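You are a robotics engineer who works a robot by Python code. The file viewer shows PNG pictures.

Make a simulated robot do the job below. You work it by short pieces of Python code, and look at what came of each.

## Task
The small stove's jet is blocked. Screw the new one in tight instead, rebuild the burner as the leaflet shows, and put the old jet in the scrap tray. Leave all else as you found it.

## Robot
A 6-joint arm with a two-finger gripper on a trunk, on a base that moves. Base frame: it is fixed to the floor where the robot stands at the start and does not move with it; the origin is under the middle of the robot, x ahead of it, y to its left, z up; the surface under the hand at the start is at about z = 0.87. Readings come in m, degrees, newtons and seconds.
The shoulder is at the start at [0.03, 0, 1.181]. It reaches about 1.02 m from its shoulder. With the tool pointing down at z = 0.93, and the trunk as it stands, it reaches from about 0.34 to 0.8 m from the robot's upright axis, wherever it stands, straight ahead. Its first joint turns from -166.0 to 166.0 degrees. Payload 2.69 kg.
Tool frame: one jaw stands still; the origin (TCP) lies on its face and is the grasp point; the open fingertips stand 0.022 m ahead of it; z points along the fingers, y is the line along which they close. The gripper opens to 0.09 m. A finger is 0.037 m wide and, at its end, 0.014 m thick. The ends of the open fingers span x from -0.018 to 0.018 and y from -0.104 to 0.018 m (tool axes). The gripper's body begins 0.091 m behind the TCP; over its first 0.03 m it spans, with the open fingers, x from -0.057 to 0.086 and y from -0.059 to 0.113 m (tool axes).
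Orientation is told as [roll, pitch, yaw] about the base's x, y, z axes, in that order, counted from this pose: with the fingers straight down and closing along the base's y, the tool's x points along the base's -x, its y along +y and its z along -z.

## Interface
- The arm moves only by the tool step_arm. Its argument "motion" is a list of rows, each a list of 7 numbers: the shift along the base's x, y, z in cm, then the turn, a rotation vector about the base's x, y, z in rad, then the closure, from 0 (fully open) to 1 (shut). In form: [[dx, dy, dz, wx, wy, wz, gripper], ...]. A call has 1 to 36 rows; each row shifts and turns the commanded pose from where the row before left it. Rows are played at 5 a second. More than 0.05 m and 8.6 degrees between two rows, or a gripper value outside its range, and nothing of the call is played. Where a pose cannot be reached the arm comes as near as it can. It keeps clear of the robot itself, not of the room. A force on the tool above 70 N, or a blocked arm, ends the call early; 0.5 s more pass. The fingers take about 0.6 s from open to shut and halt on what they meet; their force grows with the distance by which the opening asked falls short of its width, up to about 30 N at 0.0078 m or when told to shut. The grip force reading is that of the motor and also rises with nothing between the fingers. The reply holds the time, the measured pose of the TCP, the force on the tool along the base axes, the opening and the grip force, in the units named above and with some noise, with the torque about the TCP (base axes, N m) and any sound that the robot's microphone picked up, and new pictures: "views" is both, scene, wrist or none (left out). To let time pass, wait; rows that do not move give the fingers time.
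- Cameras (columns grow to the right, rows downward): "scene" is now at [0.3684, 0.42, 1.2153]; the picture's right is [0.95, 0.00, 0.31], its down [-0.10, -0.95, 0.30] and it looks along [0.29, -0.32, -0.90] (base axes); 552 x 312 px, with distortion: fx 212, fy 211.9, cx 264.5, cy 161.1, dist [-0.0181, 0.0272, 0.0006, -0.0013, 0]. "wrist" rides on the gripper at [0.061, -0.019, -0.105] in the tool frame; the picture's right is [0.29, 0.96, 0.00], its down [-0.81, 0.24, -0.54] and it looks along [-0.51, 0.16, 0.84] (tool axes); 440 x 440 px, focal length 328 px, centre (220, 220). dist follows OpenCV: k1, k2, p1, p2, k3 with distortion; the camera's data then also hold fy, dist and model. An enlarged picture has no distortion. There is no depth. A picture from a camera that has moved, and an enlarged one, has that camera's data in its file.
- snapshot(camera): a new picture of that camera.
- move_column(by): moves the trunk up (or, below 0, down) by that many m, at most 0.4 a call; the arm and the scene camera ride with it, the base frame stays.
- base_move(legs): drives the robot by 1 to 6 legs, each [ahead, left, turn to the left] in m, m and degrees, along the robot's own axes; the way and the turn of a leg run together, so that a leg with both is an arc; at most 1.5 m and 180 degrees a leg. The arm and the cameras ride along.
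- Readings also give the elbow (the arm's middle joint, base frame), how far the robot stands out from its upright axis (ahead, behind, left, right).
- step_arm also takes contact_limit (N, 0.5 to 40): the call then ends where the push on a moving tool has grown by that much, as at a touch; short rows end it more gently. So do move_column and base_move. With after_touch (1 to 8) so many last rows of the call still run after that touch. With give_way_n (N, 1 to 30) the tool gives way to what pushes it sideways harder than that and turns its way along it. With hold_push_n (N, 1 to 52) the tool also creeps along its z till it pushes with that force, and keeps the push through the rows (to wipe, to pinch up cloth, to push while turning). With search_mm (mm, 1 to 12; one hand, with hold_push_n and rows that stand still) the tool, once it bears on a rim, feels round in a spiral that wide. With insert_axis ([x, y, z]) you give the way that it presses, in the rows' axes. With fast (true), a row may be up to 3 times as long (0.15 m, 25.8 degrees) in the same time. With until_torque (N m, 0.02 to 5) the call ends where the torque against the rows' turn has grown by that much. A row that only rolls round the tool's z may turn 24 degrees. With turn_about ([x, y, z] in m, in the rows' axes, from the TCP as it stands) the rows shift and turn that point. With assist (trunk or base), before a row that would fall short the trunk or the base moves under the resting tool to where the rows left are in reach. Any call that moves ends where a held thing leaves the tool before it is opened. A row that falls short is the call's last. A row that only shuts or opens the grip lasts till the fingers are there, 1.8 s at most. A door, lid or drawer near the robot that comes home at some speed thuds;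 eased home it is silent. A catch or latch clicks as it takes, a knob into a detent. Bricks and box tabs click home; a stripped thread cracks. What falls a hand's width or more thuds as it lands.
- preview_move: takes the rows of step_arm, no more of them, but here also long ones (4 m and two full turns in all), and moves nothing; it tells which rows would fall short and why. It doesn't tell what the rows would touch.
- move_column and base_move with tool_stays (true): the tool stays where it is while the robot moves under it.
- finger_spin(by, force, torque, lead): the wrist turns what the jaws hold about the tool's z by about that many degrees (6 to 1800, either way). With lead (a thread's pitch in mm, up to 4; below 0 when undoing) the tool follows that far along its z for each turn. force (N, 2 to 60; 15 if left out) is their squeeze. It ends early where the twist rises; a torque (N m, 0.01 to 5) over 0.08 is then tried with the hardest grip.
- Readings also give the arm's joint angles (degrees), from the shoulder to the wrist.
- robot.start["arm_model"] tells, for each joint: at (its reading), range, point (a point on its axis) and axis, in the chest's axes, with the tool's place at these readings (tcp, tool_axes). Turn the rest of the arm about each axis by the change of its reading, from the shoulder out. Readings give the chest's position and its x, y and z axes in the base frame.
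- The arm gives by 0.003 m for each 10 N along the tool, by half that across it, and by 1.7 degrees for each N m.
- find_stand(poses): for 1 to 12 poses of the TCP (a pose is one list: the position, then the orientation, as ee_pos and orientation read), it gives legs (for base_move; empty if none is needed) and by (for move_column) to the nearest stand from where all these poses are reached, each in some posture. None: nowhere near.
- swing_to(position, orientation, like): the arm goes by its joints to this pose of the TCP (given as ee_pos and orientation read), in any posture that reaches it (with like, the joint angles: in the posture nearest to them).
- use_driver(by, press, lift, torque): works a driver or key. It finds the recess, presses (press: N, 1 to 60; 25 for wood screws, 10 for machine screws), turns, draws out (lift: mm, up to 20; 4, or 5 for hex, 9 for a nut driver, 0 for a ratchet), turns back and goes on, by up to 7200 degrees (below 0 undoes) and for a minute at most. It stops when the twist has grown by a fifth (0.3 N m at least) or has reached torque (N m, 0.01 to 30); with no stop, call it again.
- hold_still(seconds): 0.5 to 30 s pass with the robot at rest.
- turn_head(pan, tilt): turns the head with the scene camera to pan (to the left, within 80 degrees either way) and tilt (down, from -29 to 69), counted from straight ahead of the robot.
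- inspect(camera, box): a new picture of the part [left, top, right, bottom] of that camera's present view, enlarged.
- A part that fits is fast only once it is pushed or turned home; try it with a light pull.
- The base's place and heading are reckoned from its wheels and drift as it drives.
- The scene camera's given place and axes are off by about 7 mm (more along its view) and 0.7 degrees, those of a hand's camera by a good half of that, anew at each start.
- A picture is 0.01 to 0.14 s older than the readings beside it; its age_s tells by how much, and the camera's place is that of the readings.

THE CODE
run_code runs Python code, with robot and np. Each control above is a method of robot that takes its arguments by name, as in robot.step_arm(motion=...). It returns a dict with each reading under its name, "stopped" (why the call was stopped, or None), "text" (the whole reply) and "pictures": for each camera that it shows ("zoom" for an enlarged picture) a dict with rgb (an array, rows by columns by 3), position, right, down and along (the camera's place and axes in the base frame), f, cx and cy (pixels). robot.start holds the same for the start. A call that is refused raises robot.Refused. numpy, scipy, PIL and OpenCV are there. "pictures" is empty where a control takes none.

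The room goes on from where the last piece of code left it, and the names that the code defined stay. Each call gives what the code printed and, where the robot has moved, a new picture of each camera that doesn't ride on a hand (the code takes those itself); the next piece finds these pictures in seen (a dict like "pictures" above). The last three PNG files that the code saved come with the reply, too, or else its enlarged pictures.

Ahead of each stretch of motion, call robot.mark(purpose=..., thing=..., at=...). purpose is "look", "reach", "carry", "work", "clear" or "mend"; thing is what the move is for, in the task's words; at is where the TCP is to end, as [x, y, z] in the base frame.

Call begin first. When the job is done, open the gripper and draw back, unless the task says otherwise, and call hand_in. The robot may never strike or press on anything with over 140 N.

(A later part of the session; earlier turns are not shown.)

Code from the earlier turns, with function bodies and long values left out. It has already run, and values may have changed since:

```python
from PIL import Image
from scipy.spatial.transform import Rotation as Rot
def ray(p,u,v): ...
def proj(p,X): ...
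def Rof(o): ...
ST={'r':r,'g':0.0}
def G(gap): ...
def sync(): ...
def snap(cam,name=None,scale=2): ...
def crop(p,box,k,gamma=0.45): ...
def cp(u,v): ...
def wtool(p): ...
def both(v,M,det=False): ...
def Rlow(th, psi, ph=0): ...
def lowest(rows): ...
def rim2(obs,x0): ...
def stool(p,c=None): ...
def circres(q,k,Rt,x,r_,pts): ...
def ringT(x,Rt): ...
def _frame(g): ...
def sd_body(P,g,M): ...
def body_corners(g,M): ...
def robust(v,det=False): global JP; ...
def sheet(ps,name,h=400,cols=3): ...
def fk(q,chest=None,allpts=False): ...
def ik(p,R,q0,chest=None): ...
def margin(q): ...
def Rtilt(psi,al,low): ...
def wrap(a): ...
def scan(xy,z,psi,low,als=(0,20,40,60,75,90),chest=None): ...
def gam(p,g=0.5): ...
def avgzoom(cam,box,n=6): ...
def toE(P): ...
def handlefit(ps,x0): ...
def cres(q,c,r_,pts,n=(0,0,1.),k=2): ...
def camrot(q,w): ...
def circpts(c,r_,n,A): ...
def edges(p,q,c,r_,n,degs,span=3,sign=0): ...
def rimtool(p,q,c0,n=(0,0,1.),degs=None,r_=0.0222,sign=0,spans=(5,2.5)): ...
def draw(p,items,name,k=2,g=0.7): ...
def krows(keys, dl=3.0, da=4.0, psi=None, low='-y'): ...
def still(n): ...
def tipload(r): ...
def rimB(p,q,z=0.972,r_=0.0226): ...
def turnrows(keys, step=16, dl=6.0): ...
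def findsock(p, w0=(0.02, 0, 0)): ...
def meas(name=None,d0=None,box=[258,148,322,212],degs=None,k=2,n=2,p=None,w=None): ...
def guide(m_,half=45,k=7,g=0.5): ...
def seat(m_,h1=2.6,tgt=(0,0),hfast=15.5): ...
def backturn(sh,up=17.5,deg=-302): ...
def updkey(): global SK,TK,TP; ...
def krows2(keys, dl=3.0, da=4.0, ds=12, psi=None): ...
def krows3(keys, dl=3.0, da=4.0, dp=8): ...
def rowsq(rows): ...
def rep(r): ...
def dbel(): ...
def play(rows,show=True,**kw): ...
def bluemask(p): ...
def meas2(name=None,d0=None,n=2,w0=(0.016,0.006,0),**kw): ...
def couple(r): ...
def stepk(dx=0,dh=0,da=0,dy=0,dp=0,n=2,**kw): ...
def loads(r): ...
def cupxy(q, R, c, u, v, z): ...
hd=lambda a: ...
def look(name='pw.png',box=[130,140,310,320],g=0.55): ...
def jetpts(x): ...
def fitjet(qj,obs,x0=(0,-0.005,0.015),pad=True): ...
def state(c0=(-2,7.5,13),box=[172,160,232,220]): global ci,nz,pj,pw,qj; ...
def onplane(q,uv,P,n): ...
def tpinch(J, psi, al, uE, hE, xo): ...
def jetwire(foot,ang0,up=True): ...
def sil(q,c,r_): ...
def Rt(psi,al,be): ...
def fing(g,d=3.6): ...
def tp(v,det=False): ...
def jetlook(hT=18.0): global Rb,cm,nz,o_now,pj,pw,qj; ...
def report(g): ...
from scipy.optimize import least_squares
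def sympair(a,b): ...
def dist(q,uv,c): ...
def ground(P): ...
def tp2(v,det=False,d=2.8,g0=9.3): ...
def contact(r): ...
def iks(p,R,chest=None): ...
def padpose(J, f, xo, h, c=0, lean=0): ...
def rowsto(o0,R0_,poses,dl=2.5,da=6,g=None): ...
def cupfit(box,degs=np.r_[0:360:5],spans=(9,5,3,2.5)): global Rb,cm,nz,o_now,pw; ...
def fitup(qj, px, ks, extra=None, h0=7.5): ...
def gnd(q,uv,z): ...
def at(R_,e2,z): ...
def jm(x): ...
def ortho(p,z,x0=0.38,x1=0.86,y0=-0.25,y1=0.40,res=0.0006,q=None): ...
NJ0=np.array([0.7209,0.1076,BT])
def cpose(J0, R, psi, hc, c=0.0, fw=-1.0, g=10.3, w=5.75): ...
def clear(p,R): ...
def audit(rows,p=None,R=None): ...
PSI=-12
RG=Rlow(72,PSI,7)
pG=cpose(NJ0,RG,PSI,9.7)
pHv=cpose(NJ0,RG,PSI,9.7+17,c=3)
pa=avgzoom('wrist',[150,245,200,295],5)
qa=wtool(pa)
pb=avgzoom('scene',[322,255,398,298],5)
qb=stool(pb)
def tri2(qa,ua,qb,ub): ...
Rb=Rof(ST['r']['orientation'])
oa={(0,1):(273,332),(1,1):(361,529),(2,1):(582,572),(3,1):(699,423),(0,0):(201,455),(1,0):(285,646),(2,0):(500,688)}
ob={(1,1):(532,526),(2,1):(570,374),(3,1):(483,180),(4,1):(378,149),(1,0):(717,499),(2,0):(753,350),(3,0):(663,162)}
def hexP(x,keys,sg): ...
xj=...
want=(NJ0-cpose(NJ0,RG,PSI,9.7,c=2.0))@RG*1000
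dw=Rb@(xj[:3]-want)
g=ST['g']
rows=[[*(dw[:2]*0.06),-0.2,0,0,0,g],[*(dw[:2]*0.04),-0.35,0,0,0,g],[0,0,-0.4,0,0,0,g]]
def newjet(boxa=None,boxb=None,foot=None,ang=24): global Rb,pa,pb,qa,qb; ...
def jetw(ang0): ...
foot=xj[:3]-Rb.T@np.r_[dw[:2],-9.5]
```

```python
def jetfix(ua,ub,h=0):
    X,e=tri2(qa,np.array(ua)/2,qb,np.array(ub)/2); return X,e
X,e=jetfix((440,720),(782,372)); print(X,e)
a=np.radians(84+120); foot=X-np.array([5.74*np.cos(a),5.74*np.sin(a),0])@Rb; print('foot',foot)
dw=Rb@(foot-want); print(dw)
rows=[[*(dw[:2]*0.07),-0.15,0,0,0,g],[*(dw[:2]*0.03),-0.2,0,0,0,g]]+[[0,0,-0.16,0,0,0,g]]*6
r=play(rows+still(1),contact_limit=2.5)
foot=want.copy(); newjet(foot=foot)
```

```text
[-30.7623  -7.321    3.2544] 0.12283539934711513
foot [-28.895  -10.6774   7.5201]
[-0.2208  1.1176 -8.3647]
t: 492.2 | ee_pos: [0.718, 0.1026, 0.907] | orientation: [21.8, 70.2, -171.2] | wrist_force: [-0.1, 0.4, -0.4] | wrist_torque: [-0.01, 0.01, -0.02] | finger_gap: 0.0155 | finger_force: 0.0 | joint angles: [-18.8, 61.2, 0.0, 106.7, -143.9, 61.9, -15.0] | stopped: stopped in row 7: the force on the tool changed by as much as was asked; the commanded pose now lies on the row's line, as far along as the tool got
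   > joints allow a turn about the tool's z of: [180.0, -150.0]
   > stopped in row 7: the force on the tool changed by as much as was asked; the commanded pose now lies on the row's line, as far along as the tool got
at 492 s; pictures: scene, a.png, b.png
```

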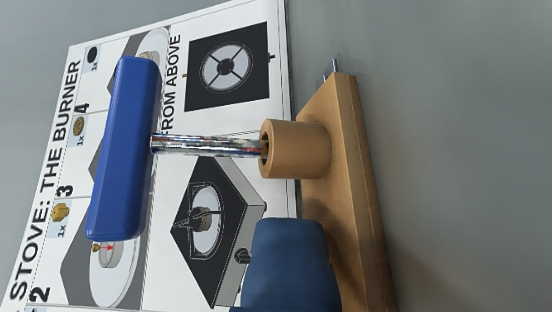

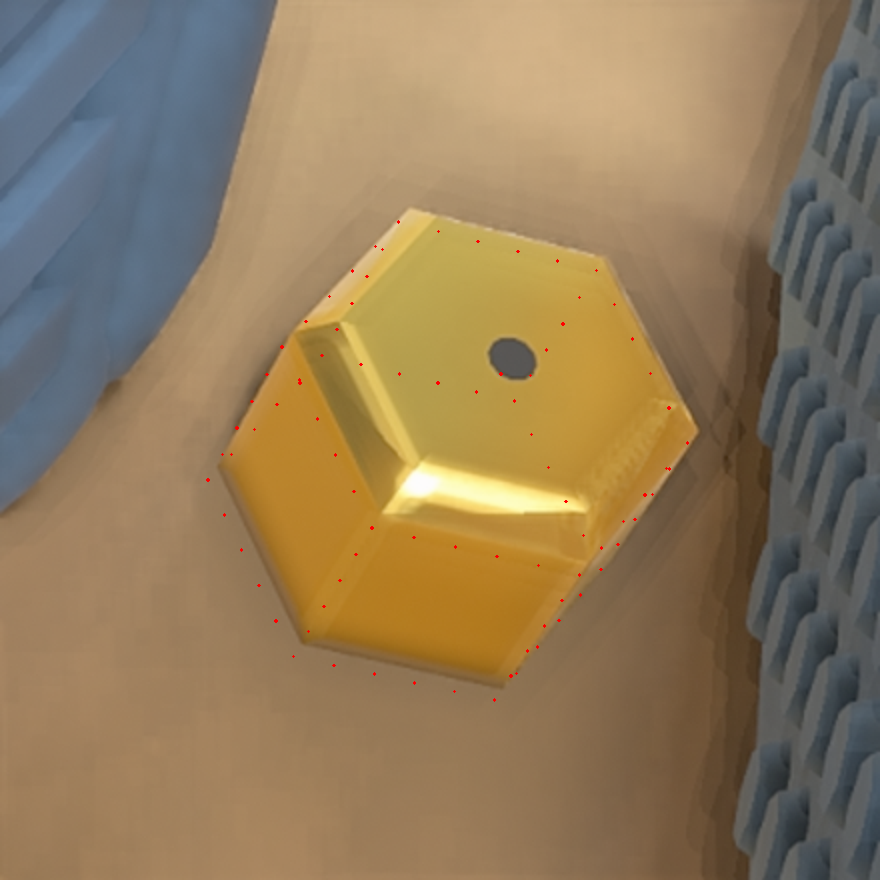

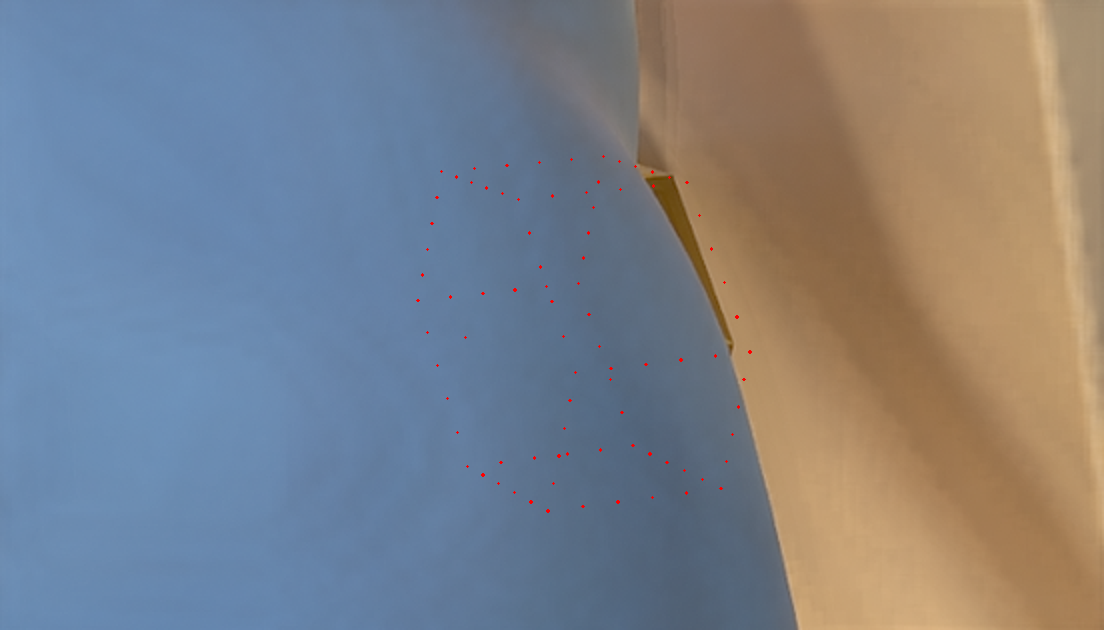

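```python
X,e=jetfix((503,688),(734,346)); foot=X-np.array([5.74*np.cos(a),5.74*np.sin(a),0])@Rb; print(foot,e)
def pinchinfo(foot,g=10.3,ang=24):
    Wt=jetw(ang)@Rb+foot; S=np.array([-11,-g-7,1+0.25*(g-10)]); v=Rb@(S-foot)
    lowp=lambda P:(Rb@(np.array(P)-foot))[2]
    k=Wt[:,1].argmax()
    print('pad clear %.2f | sphere: height %.1f fwd %.1f | fixed corner %.1f K %.1f | pad edge at the jet %.1f'%(-Wt[:,1].max(),v[2],v@hd(PSI),lowp([-17.5,0,19.5]),lowp([-17.5,-15.5-19,2.4+6.1]),lowp([-17.5,0,Wt[k,2]])))
    return -Wt[:,1].max()
cl=pinchinfo(foot)
d=hd(PSI+90)*(cl+0.2)+hd(PSI)*0.5
r=play([[*(d[:2]*0.05),0.02,0,0,0,g],[*(d[:2]*0.05),0,0,0,0,g]]+still(2),contact_limit=4)
foot=foot-Rb.T@d; newjet(foot=foot)
```

```text
[-20.4878  -8.4417   5.4131] 0.10574976505100986
pad clear 1.91 | sphere: height 9.2 fwd -1.1 | fixed corner -0.6 K -1.4 | pad edge at the jet 4.3
t: 493.2 | ee_pos: [0.7194, 0.1048, 0.9075] | orientation: [21.8, 70.2, -171.2] | wrist_force: [0.1, -0.5, 0.2] | wrist_torque: [-0.03, 0.01, 0.02] | finger_gap: 0.0155 | finger_force: 0.0 | joint angles: [-19.0, 61.2, 0.0, 106.5, -143.6, 61.8, -15.2]
   > mean force: [0.16, -0.32, 0.1]
   > joints allow a turn about the tool's z of: [180.0, -150.0]
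at 493 s; pictures: scene, a.png, b.png
```

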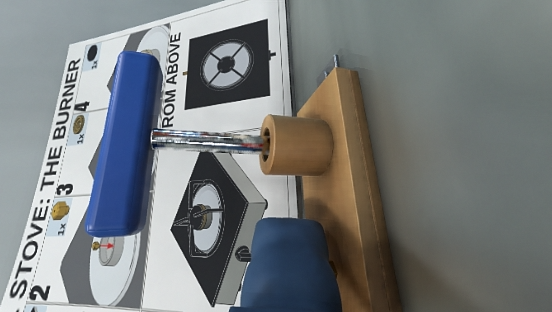

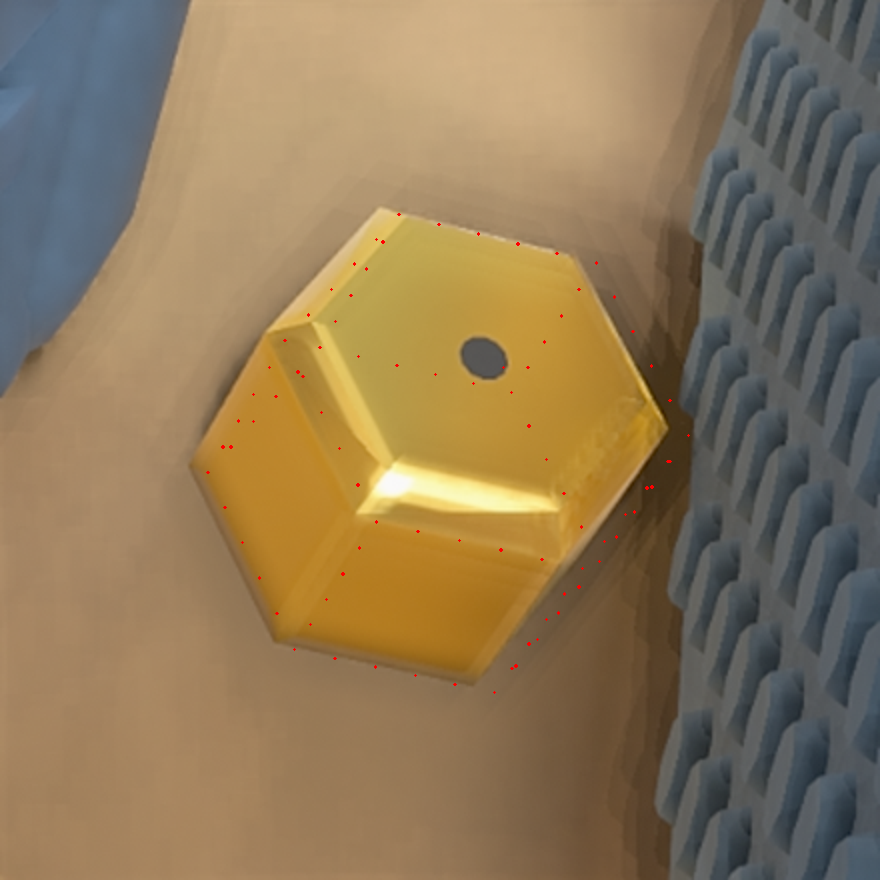

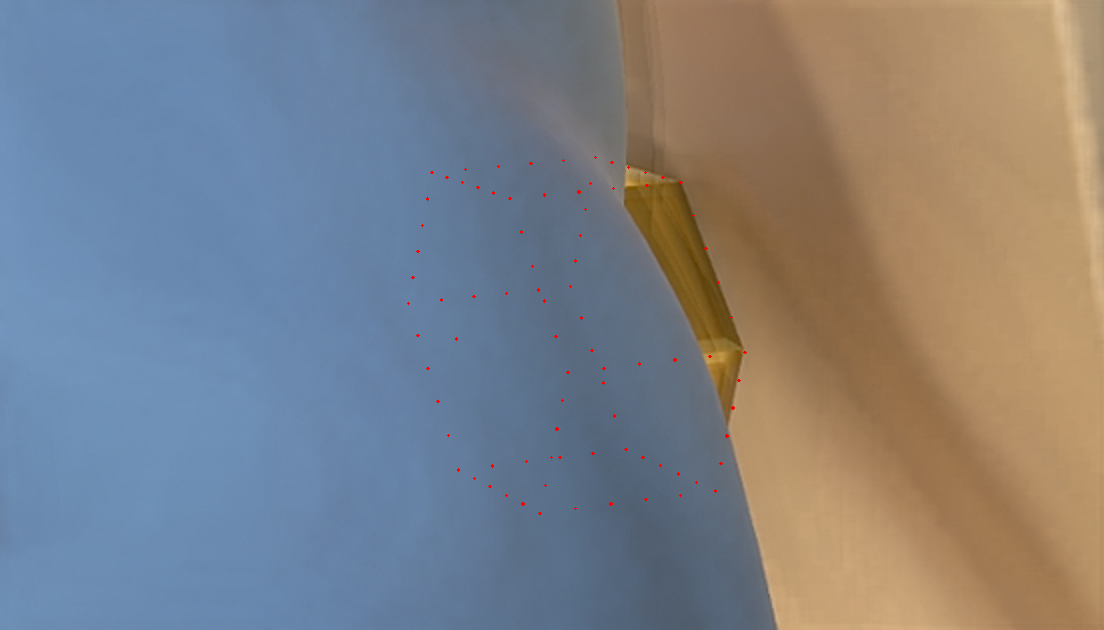

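```python
d=hd(PSI+90)*0.4
r=play([[*(d[:2]*0.1),-0.05,0,0,0,G(0.0115)],[0,0,0,0,0,0,G(0.0078)]]+[[0,0,0,0,0,0,G(0.0078)]]*3)
newjet(foot=foot)
```

```text
t: 494.6 | ee_pos: [0.7193, 0.1058, 0.9076] | orientation: [21.4, 70.4, -171.7] | wrist_force: [-0.5, 0.0, 0.4] | wrist_torque: [-0.02, 0.03, 0.01] | finger_gap: 0.0096 | finger_force: 10.5 | joint angles: [-18.9, 61.4, 0.0, 106.3, -143.8, 61.9, -14.9]
   > mean force: [-0.16, -0.01, 0.41]
   > joints allow a turn about the tool's z of: [180.0, -150.0]
at 495 s; pictures: scene, a.png, b.png
```

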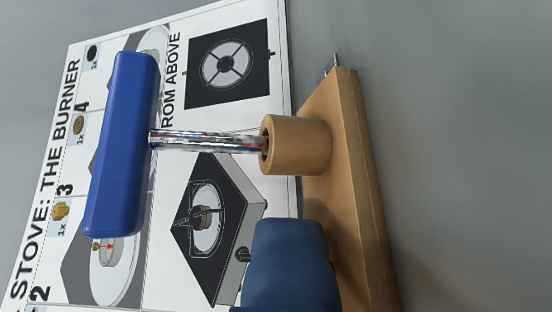

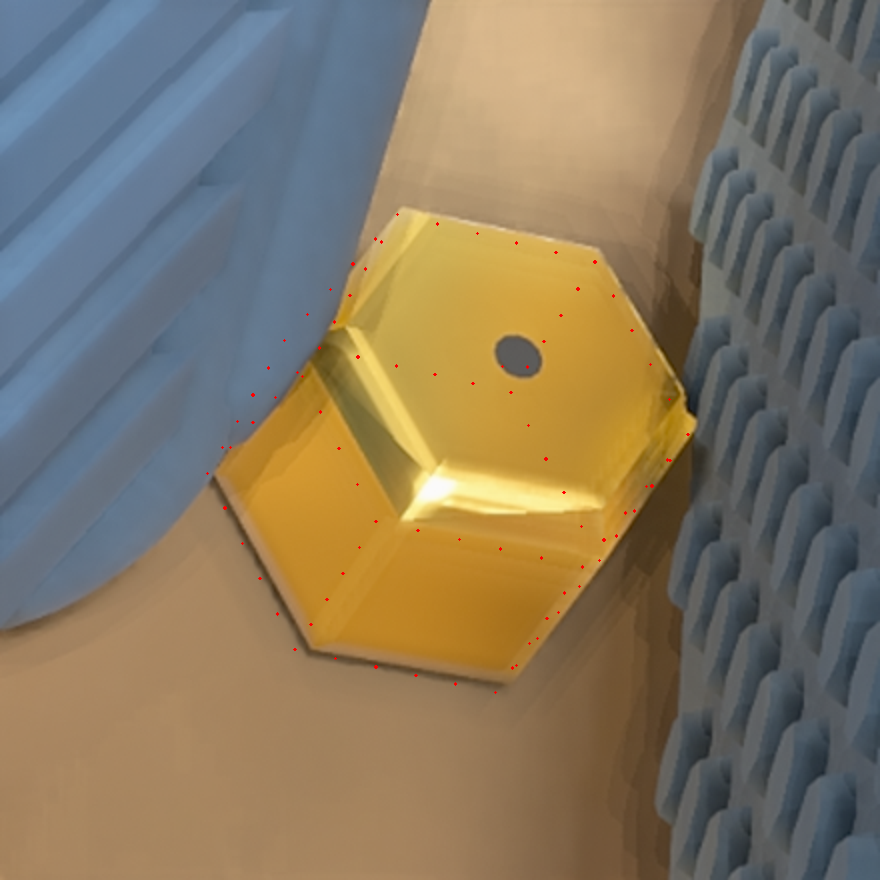

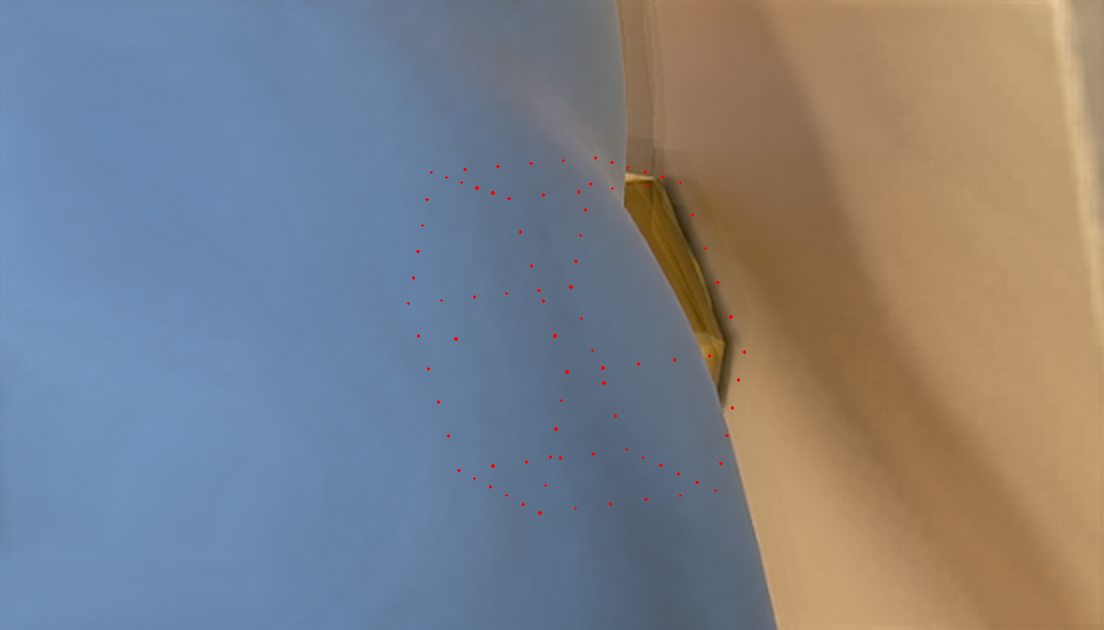

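```python
g=ST['g']
robot.mark(purpose='carry',thing='new jet to the hole in the burner cup',at=[0.4142,0.3542,0.99])
r=play([[0,0,0.12,0,0,0,g],[0,0,0.2,0,0,0,g],[0,0,0.3,0,0,0,g],[0,0,0.4,0,0,0,g],[0,0,0.3,0,0,0,g]]+still(1),contact_limit=8)
newjet(foot=foot)
```

```text
t: 496.0 | ee_pos: [0.72, 0.105, 0.9131] | orientation: [21.4, 70.4, -171.7] | wrist_force: [0.0, 0.2, -0.4] | wrist_torque: [-0.02, 0.01, 0.01] | finger_gap: 0.0082 | finger_force: 0.0 | joint angles: [-18.9, 60.6, 0.0, 106.8, -143.7, 61.5, -15.1] | stopped: stopped in row 5: the held thing left the tool; the commanded pose is now the measured one
   > joints allow a turn about the tool's z of: [180.0, -150.0]
   > stopped in row 5: the held thing left the tool; the commanded pose is now the measured one
at 496 s; pictures: scene, a.png, b.png
```

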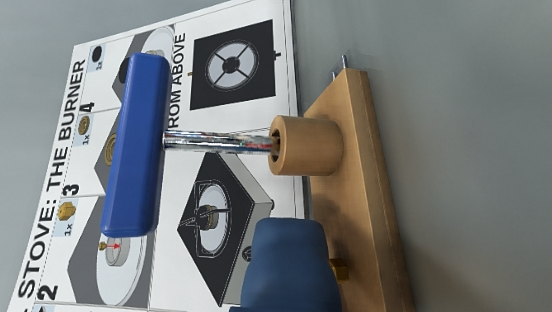

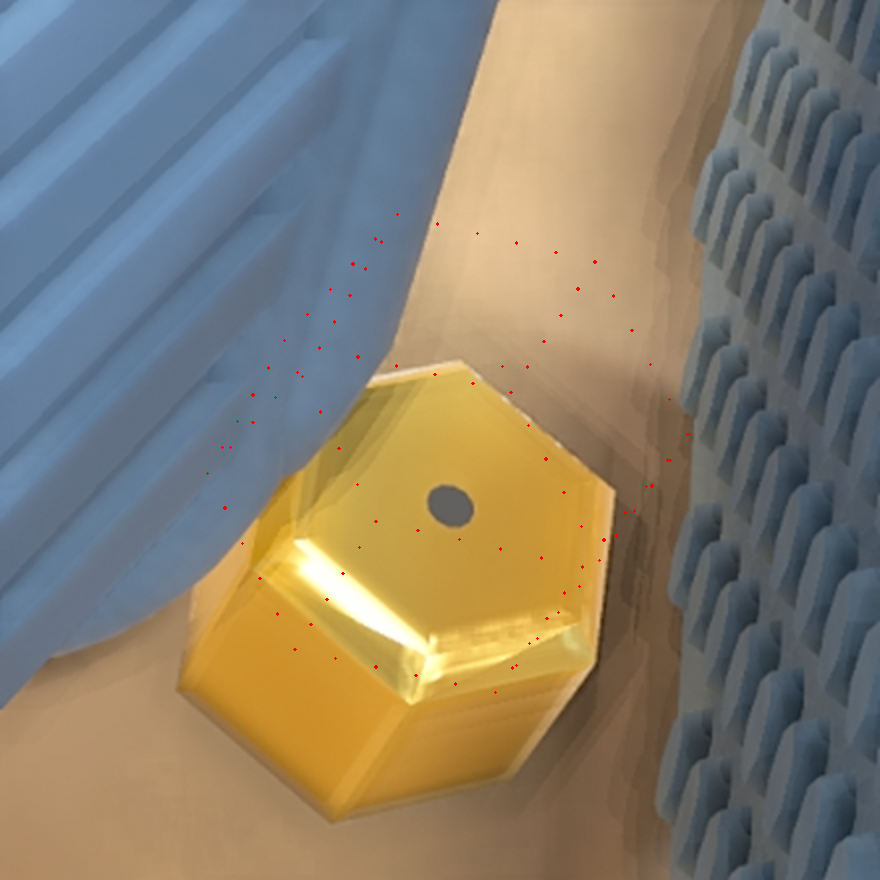

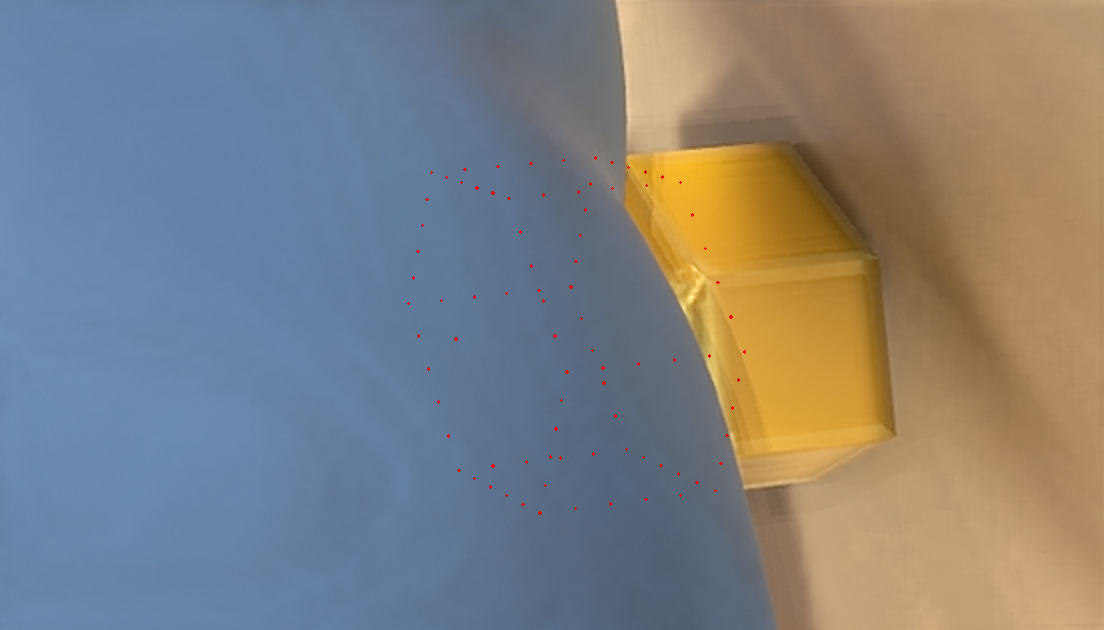

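```python
def fithex(oa,ob,x0):
    def hexQ(x,keys):
        a=np.radians(x[3]+60*np.array([k[0] for k in keys])); return x[:3]+np.c_[5.74*np.cos(a),5.74*np.sin(a),6.9*np.array([k[1] for k in keys])]@Rb
    f=lambda x:np.r_[(proj(qa,hexQ(x,oa)/1000)*2-np.array(list(oa.values()))).ravel(),(proj(qb,hexQ(x,ob)/1000)*2-np.array(list(ob.values()))).ravel() if ob else []]
    s=least_squares(f,x0); print(s.x.round(2),'corners',round(s.x[3]%60,1),'res',np.abs(s.fun).max().round(1)); return s.x
xj=fithex({(0,1):(257,571),(1,1):(412,703),(2,1):(596,665),(3,1):(615,490),(0,0):(177,688),(1,0):(332,823),(2,0):(514,778)},{(2,0):(897,435),(3,0):(879,258),(4,0):(792,141),(3,1):(708,279)},[-26,-7,7,120])
print(pinchinfo(xj[:3],9,xj[3]))
```

```text
[-25.82  -6.18   3.76  96.39] corners 36.4 res 85.2
pad clear -0.08 | sphere: height 13.7 fwd 1.8 | fixed corner 3.7 K 2.9 | pad edge at the jet 8.7
-0.0764532224337966
at 496 s; pictures: none, as the robot has not moved
```

```python
xj=fithex({(0,1):(257,571),(1,1):(412,703),(2,1):(596,665),(3,1):(615,490),(0,0):(177,688),(1,0):(332,823),(2,0):(514,778)},{(1,0):(897,435),(2,0):(879,258),(3,0):(792,141),(2,1):(708,279),(0,0):(815,480)},[-26,-7,7,110])
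pinchinfo(xj[:3],9,xj[3])
foot_b=np.array(ST['r']['ee_pos'])+Rb@xj[:3]/1000; print(foot_b)
RG2=Rlow(74,-10,7.5); print({k:round(v*1000) for k,v in clear(cpose(foot_b,RG2,-10,8.7,g=9,w=5),RG2).items()})
```

```text
[-26.52  -6.38   5.94 110.16] corners 50.2 res 5.3
pad clear 0.50 | sphere: height 15.1 fwd -0.1 | fixed corner 5.0 K 4.3 | pad edge at the jet 10.7
[0.7158 0.1076 0.8852]
{'stove': 15, 'cup': 123, 'crown': 224, 'tray': 3, 'key': 16, 'leaflet': 25, 'counter': 4}
at 496 s; pictures: none, as the robot has not moved
```

```python
sync()
PSI=-10.5; RG=Rlow(73.6,PSI,7.5)
pG=cpose(foot_b,RG,PSI,8.8,c=1.0,fw=-0.2,g=9,w=5.0); want=(foot_b-pG)@RG*1000; dw=(pG-np.array(ST['r']['ee_pos']))*1000; print(want,dw)
rv=Rot.from_matrix(RG@ST['cmdR'].T).as_rotvec(); g=G(0.0128)
robot.mark(purpose='mend',thing='new jet: pinch it again across the flats',at=[float(v) for v in pG.round(4)])
rows=[[*(dw[:2]*0.05),0.03,*(rv/2),g],[*(dw[:2]*0.05),0,*(rv/2),g]]+[[0,0,-0.17,0,0,0,g]]*6
r=play(rows+[[0,0,0,0,0,0,g]],contact_limit=3)
foot=want.copy(); newjet(foot=foot,ang=xj[3])
```

```text
[-20.6092  -6.8876   3.7866] [-0.6178 -0.9193 -6.0589]
t: 498.2 | ee_pos: [0.7184, 0.1058, 0.907] | orientation: [24.2, 71.9, -167.4] | wrist_force: [-0.1, 0.6, 1.0] | wrist_torque: [-0.01, -0.04, -0.02] | finger_gap: 0.0131 | finger_force: 0.0 | joint angles: [-18.5, 62.1, 0.0, 106.9, -146.5, 64.5, -13.8] | stopped: stopped in row 9: the force on the tool changed by as much as was asked; the commanded pose now lies on the row's line, as far along as the tool got
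   > joints allow a turn about the tool's z of: [180.0, -150.0]
   > stopped in row 9: the force on the tool changed by as much as was asked; the commanded pose now lies on the row's line, as far along as the tool got
at 498 s; pictures: scene, a.png, b.png
```

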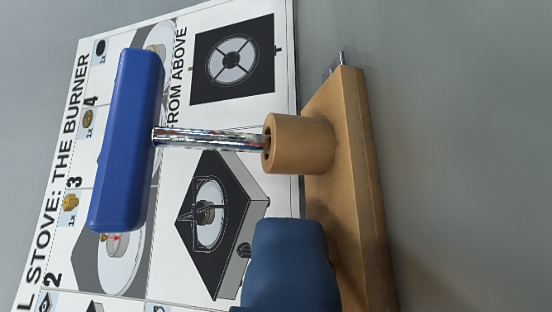

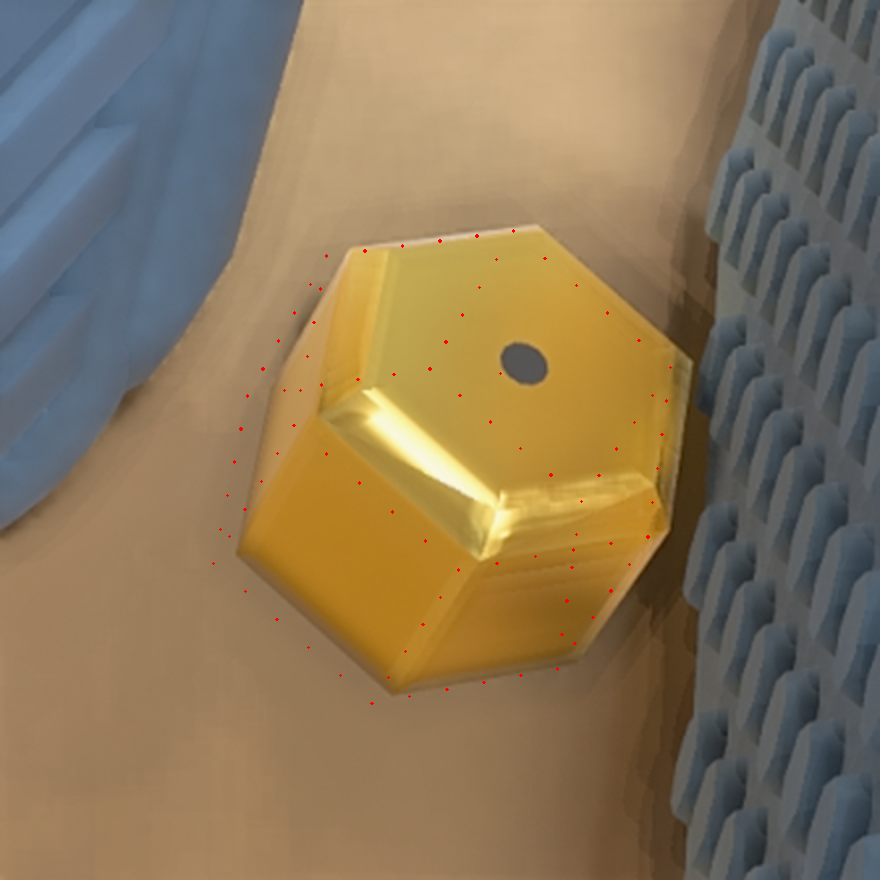

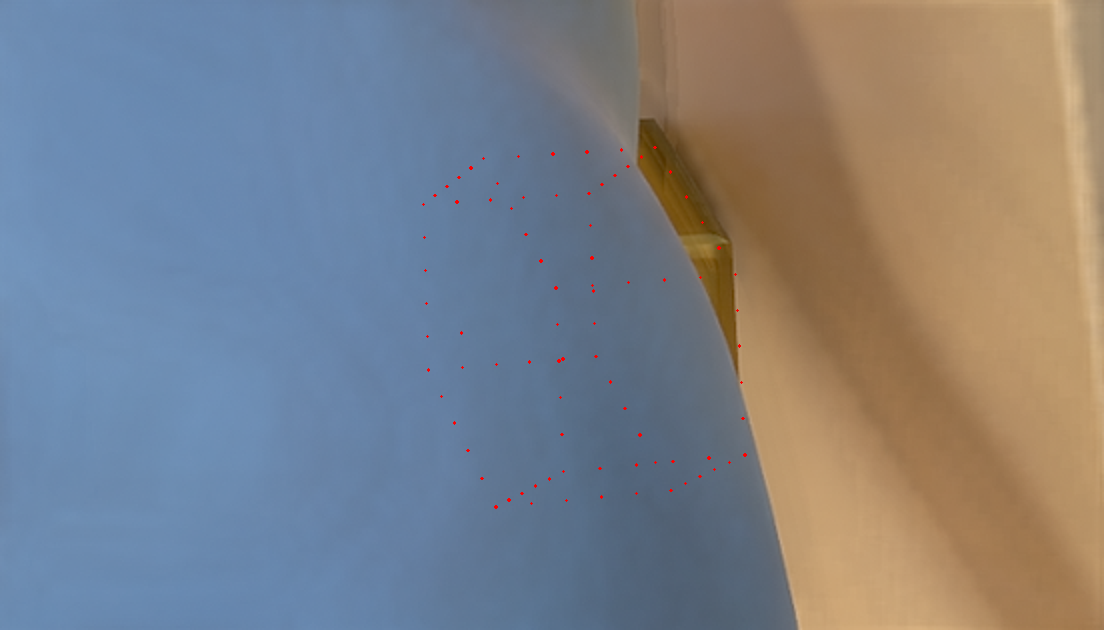

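```python
xj=fithex({(0,1):(320,416),(1,1):(482,560),(2,1):(668,533),(3,1):(692,361),(0,0):(236,551),(1,0):(394,694),(2,0):(577,660)},{(2,0):(731,242),(3,0):(654,120)},np.r_[want,110])
pinchinfo(xj[:3],9,xj[3]); foot=xj[:3].copy()
g=G(0.0066)
r=play([[0,0,0,0,0,0,G(0.0098)],[0,0,0,0,0,0,g],[0,0,0,0,0,0,g]])
newjet(foot=foot,ang=xj[3]); im0=Image.open('a.png').copy()
r=play([[0,0,0.15,0,0,0,g],[0,0,0.2,0,0,0,g]]+still(1),contact_limit=8)
newjet(foot=foot,ang=xj[3]); im0.save('a0.png'); Image.open('a.png').save('a.png'); Image.open('b.png').save('b.png')
```

```text
[-20.68  -6.29   4.51 109.83] corners 49.8 res 4.6
pad clear 0.46 | sphere: height 9.0 fwd -0.8 | fixed corner -0.4 K -1.7 | pad edge at the jet 5.1
t: 499.2 | ee_pos: [0.7188, 0.1055, 0.9073] | orientation: [24.3, 71.9, -167.3] | wrist_force: [0.0, 0.8, 0.0] | wrist_torque: [-0.02, -0.02, -0.02] | finger_gap: 0.0091 | finger_force: 6.5 | joint angles: [-18.5, 62.1, 0.0, 106.8, -146.4, 64.4, -13.9]
   > mean force: [0.24, 0.34, 0.23]
   > joints allow a turn about the tool's z of: [180.0, -150.0]
t: 500.0 | ee_pos: [0.7185, 0.1048, 0.909] | orientation: [24.3, 71.9, -167.3] | wrist_force: [-0.2, -0.3, 0.7] | wrist_torque: [-0.01, 0.0, 0.01] | finger_gap: 0.0091 | finger_force: 6.9 | joint angles: [-18.5, 61.8, 0.0, 107.0, -146.3, 64.2, -14.1]
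   > joints allow a turn about the tool's z of: [180.0, -150.0]
at 500 s; pictures: scene, a0.png, a.png, b.png
```

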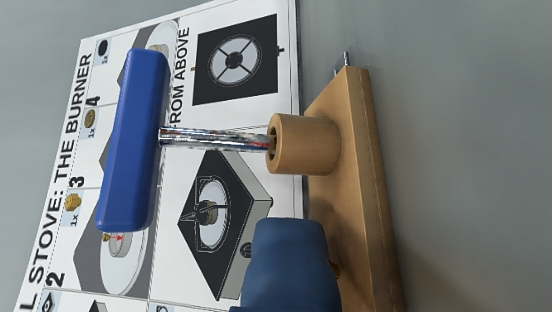

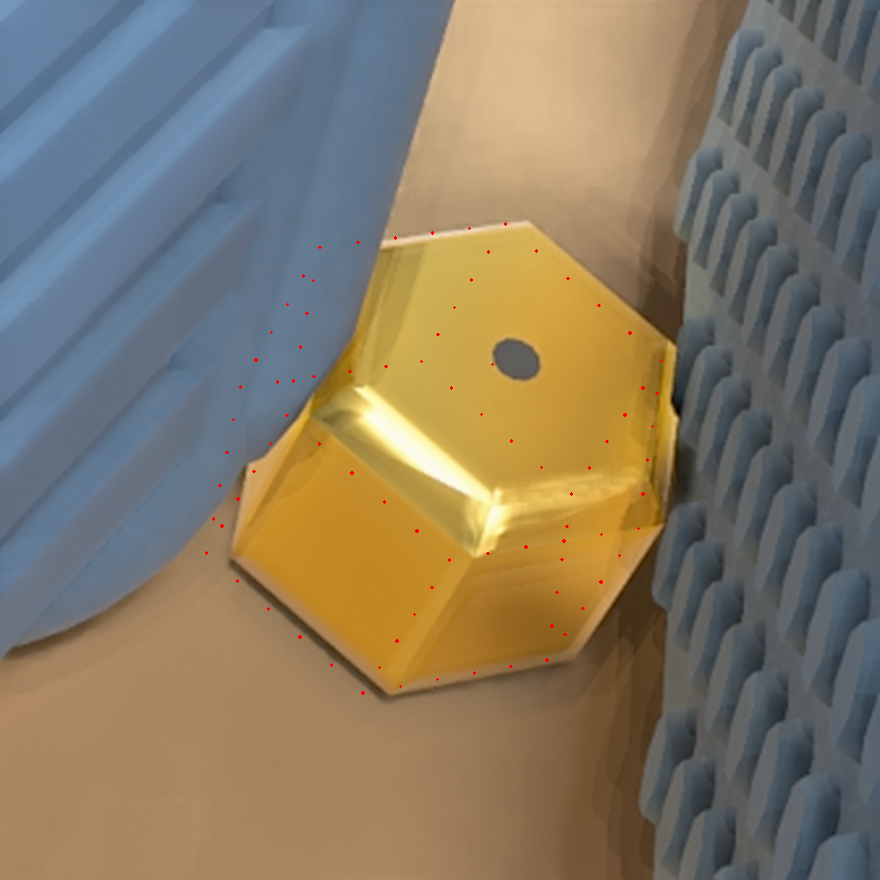

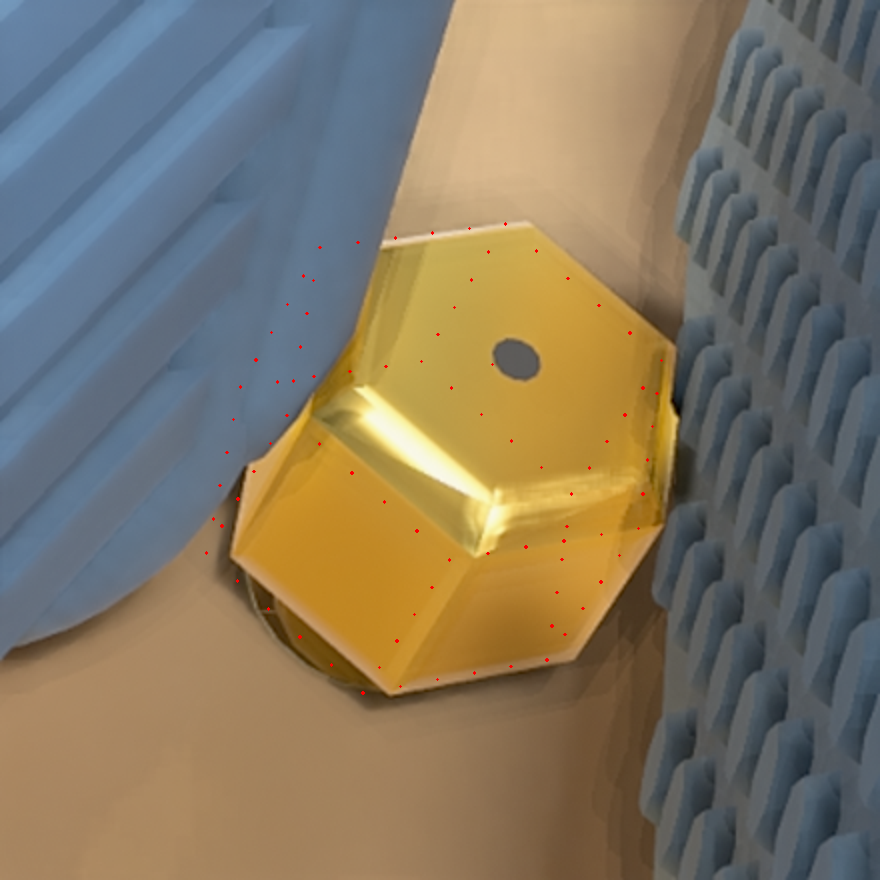

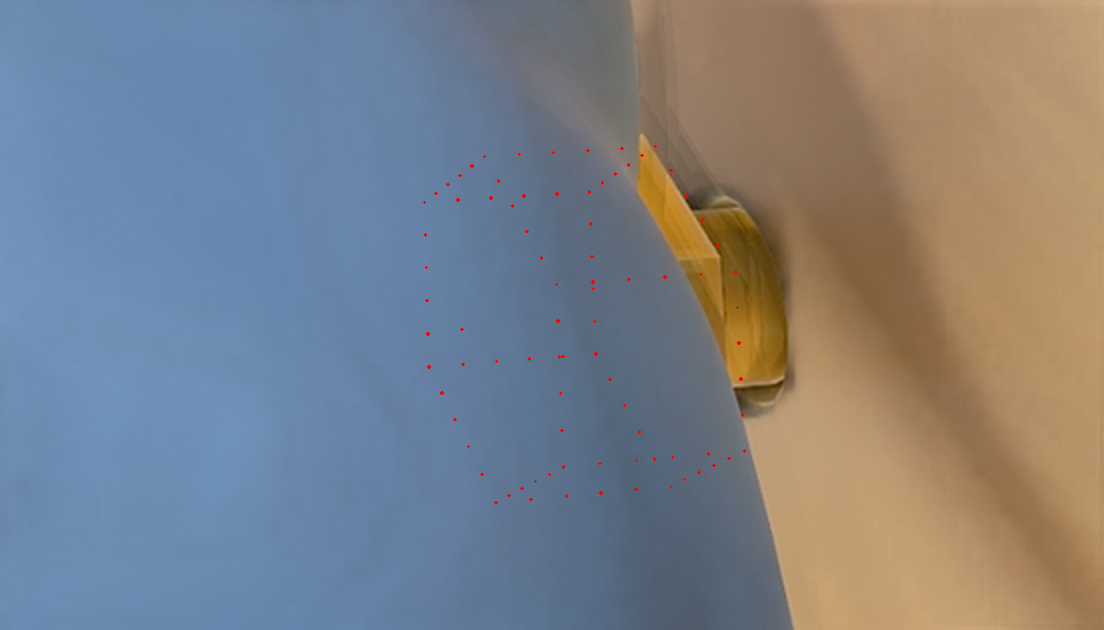

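```python
robot.mark(purpose='carry',thing='new jet to the hole in the burner cup',at=[0.4142,0.3542,0.99])
r=play([[0,0,0.15,0,0,0,g],[0,0,0.15,0,0,0,g],[0,0,0.2,0,0,0,g],[0,0,0.3,0,0,0,g],[0,0,0.2,0,0,0,g]]+still(1),contact_limit=8)
newjet(foot=foot,ang=xj[3])
```

```text
t: 501.6 | ee_pos: [0.7198, 0.1047, 0.9203] | orientation: [24.5, 71.9, -167.5] | wrist_force: [-0.4, -0.2, 0.9] | wrist_torque: [-0.01, 0.01, 0.0] | finger_gap: 0.0091 | finger_force: 6.8 | joint angles: [-18.5, 60.3, 0.0, 107.7, -146.2, 63.7, -14.5]
   > joints allow a turn about the tool's z of: [180.0, -150.0]
at 502 s; pictures: scene, a.png, b.png
```

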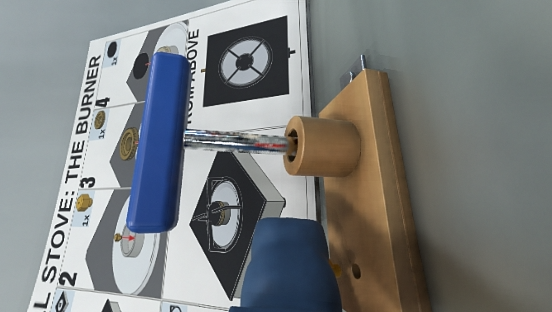

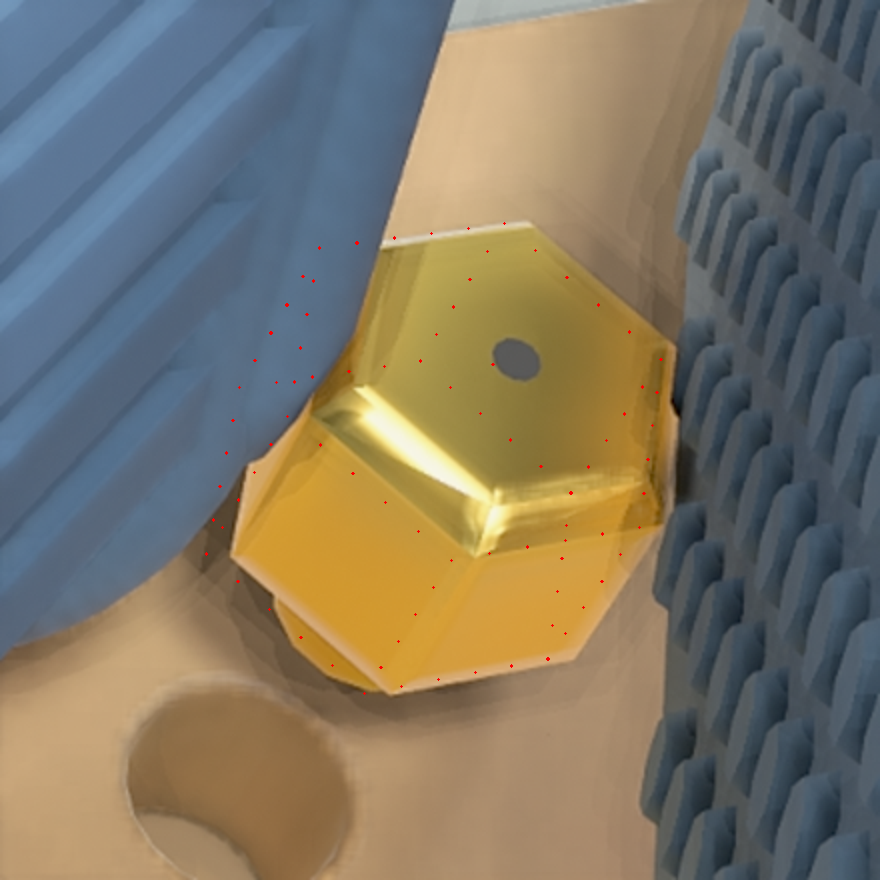

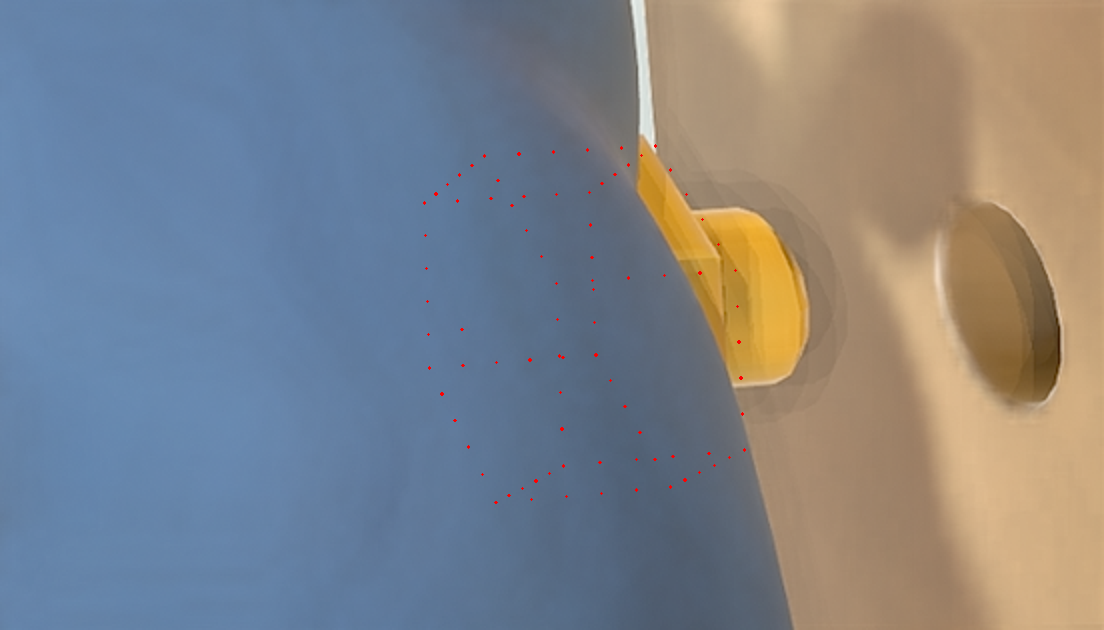

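```python
pa=avgzoom('wrist',[int(v) for v in (np.r_[proj(wtool(snap('wrist')),(foot+Rb.T@[0,0,4])/1000)[0].astype(int)-28,proj(wtool(snap('wrist')),(foot+Rb.T@[0,0,4])/1000)[0].astype(int)+28])],8); qa=wtool(pa)
oa={(0,1):(312,413),(1,1):(477,556),(2,1):(663,526),(3,1):(676,346),(4,1):(528,221),(0,0):(231,555),(1,0):(390,695),(2,0):(575,658)}
ob={(2,0):(720,256),(3,0):(641,133)}
Rb0=Rb.copy()
def jpose(x): return Rb0.T@Rot.from_euler('zxy',[x[3],x[4],x[5]],degrees=True).as_matrix()
def jp(x,keys):
    a=np.radians(60*np.array([k[0] for k in keys])); return x[:3]+np.c_[5.74*np.cos(a),5.74*np.sin(a),6.9*np.array([k[1] for k in keys])]@jpose(x).T
def fj(x): return np.r_[(proj(qa,jp(x,oa)/1000)*2-np.array(list(oa.values()))).ravel(),(proj(qb,jp(x,ob)/1000)*2-np.array(list(ob.values()))).ravel(),proj(qa,(x[:3]+jpose(x)@[0,0,x[6]])/1000)[0]*2-[517,359]]
s=least_squares(fj,np.r_[foot,110,0,0,8.0]); XJ=s.x; print(XJ.round(2),s.fun.round(1))
RJ=jpose(XJ); AXJ=RJ[:,2]; print('axis in tool',AXJ.round(4),'in base',(Rb0@AXJ).round(4))
def shank(x,L=5.0):
    a=np.radians(np.r_[0:360:10]); c_=np.c_[np.cos(a),np.sin(a),0*a]; return x[:3]+np.r_[c_*3+[0,0,-(L-0.7)],c_*2.3+[0,0,-L]]@jpose(x).T
allk=[(i,j) for i in range(6) for j in (0,1)]
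draw(pa,[(proj(qa,jp(XJ,allk)/1000),'red'),(proj(qa,shank(XJ)/1000),'blue')],'a.png',2,0.7); draw(pb,[(proj(qb,jp(XJ,allk)/1000),'red'),(proj(qb,shank(XJ)/1000),'blue')],'b.png',2,0.7)
```

```text
[-20.25  -5.68   4.36 110.47  -0.83  -0.     8.1 ] [-1.9  2.9 -0.7  1.5  1.2 -4.7  7.3  6.  -3.7 -2.7  0.6 -0.6  1.7 -3.4  0.  -4.3  4.1  2.2  2.4  2.2 -1.  -0.6]
axis in tool [ 0.9514  0.1148 -0.2858] in base [-0.      0.0144  0.9999]
at 502 s; pictures: a.png, b.png
```

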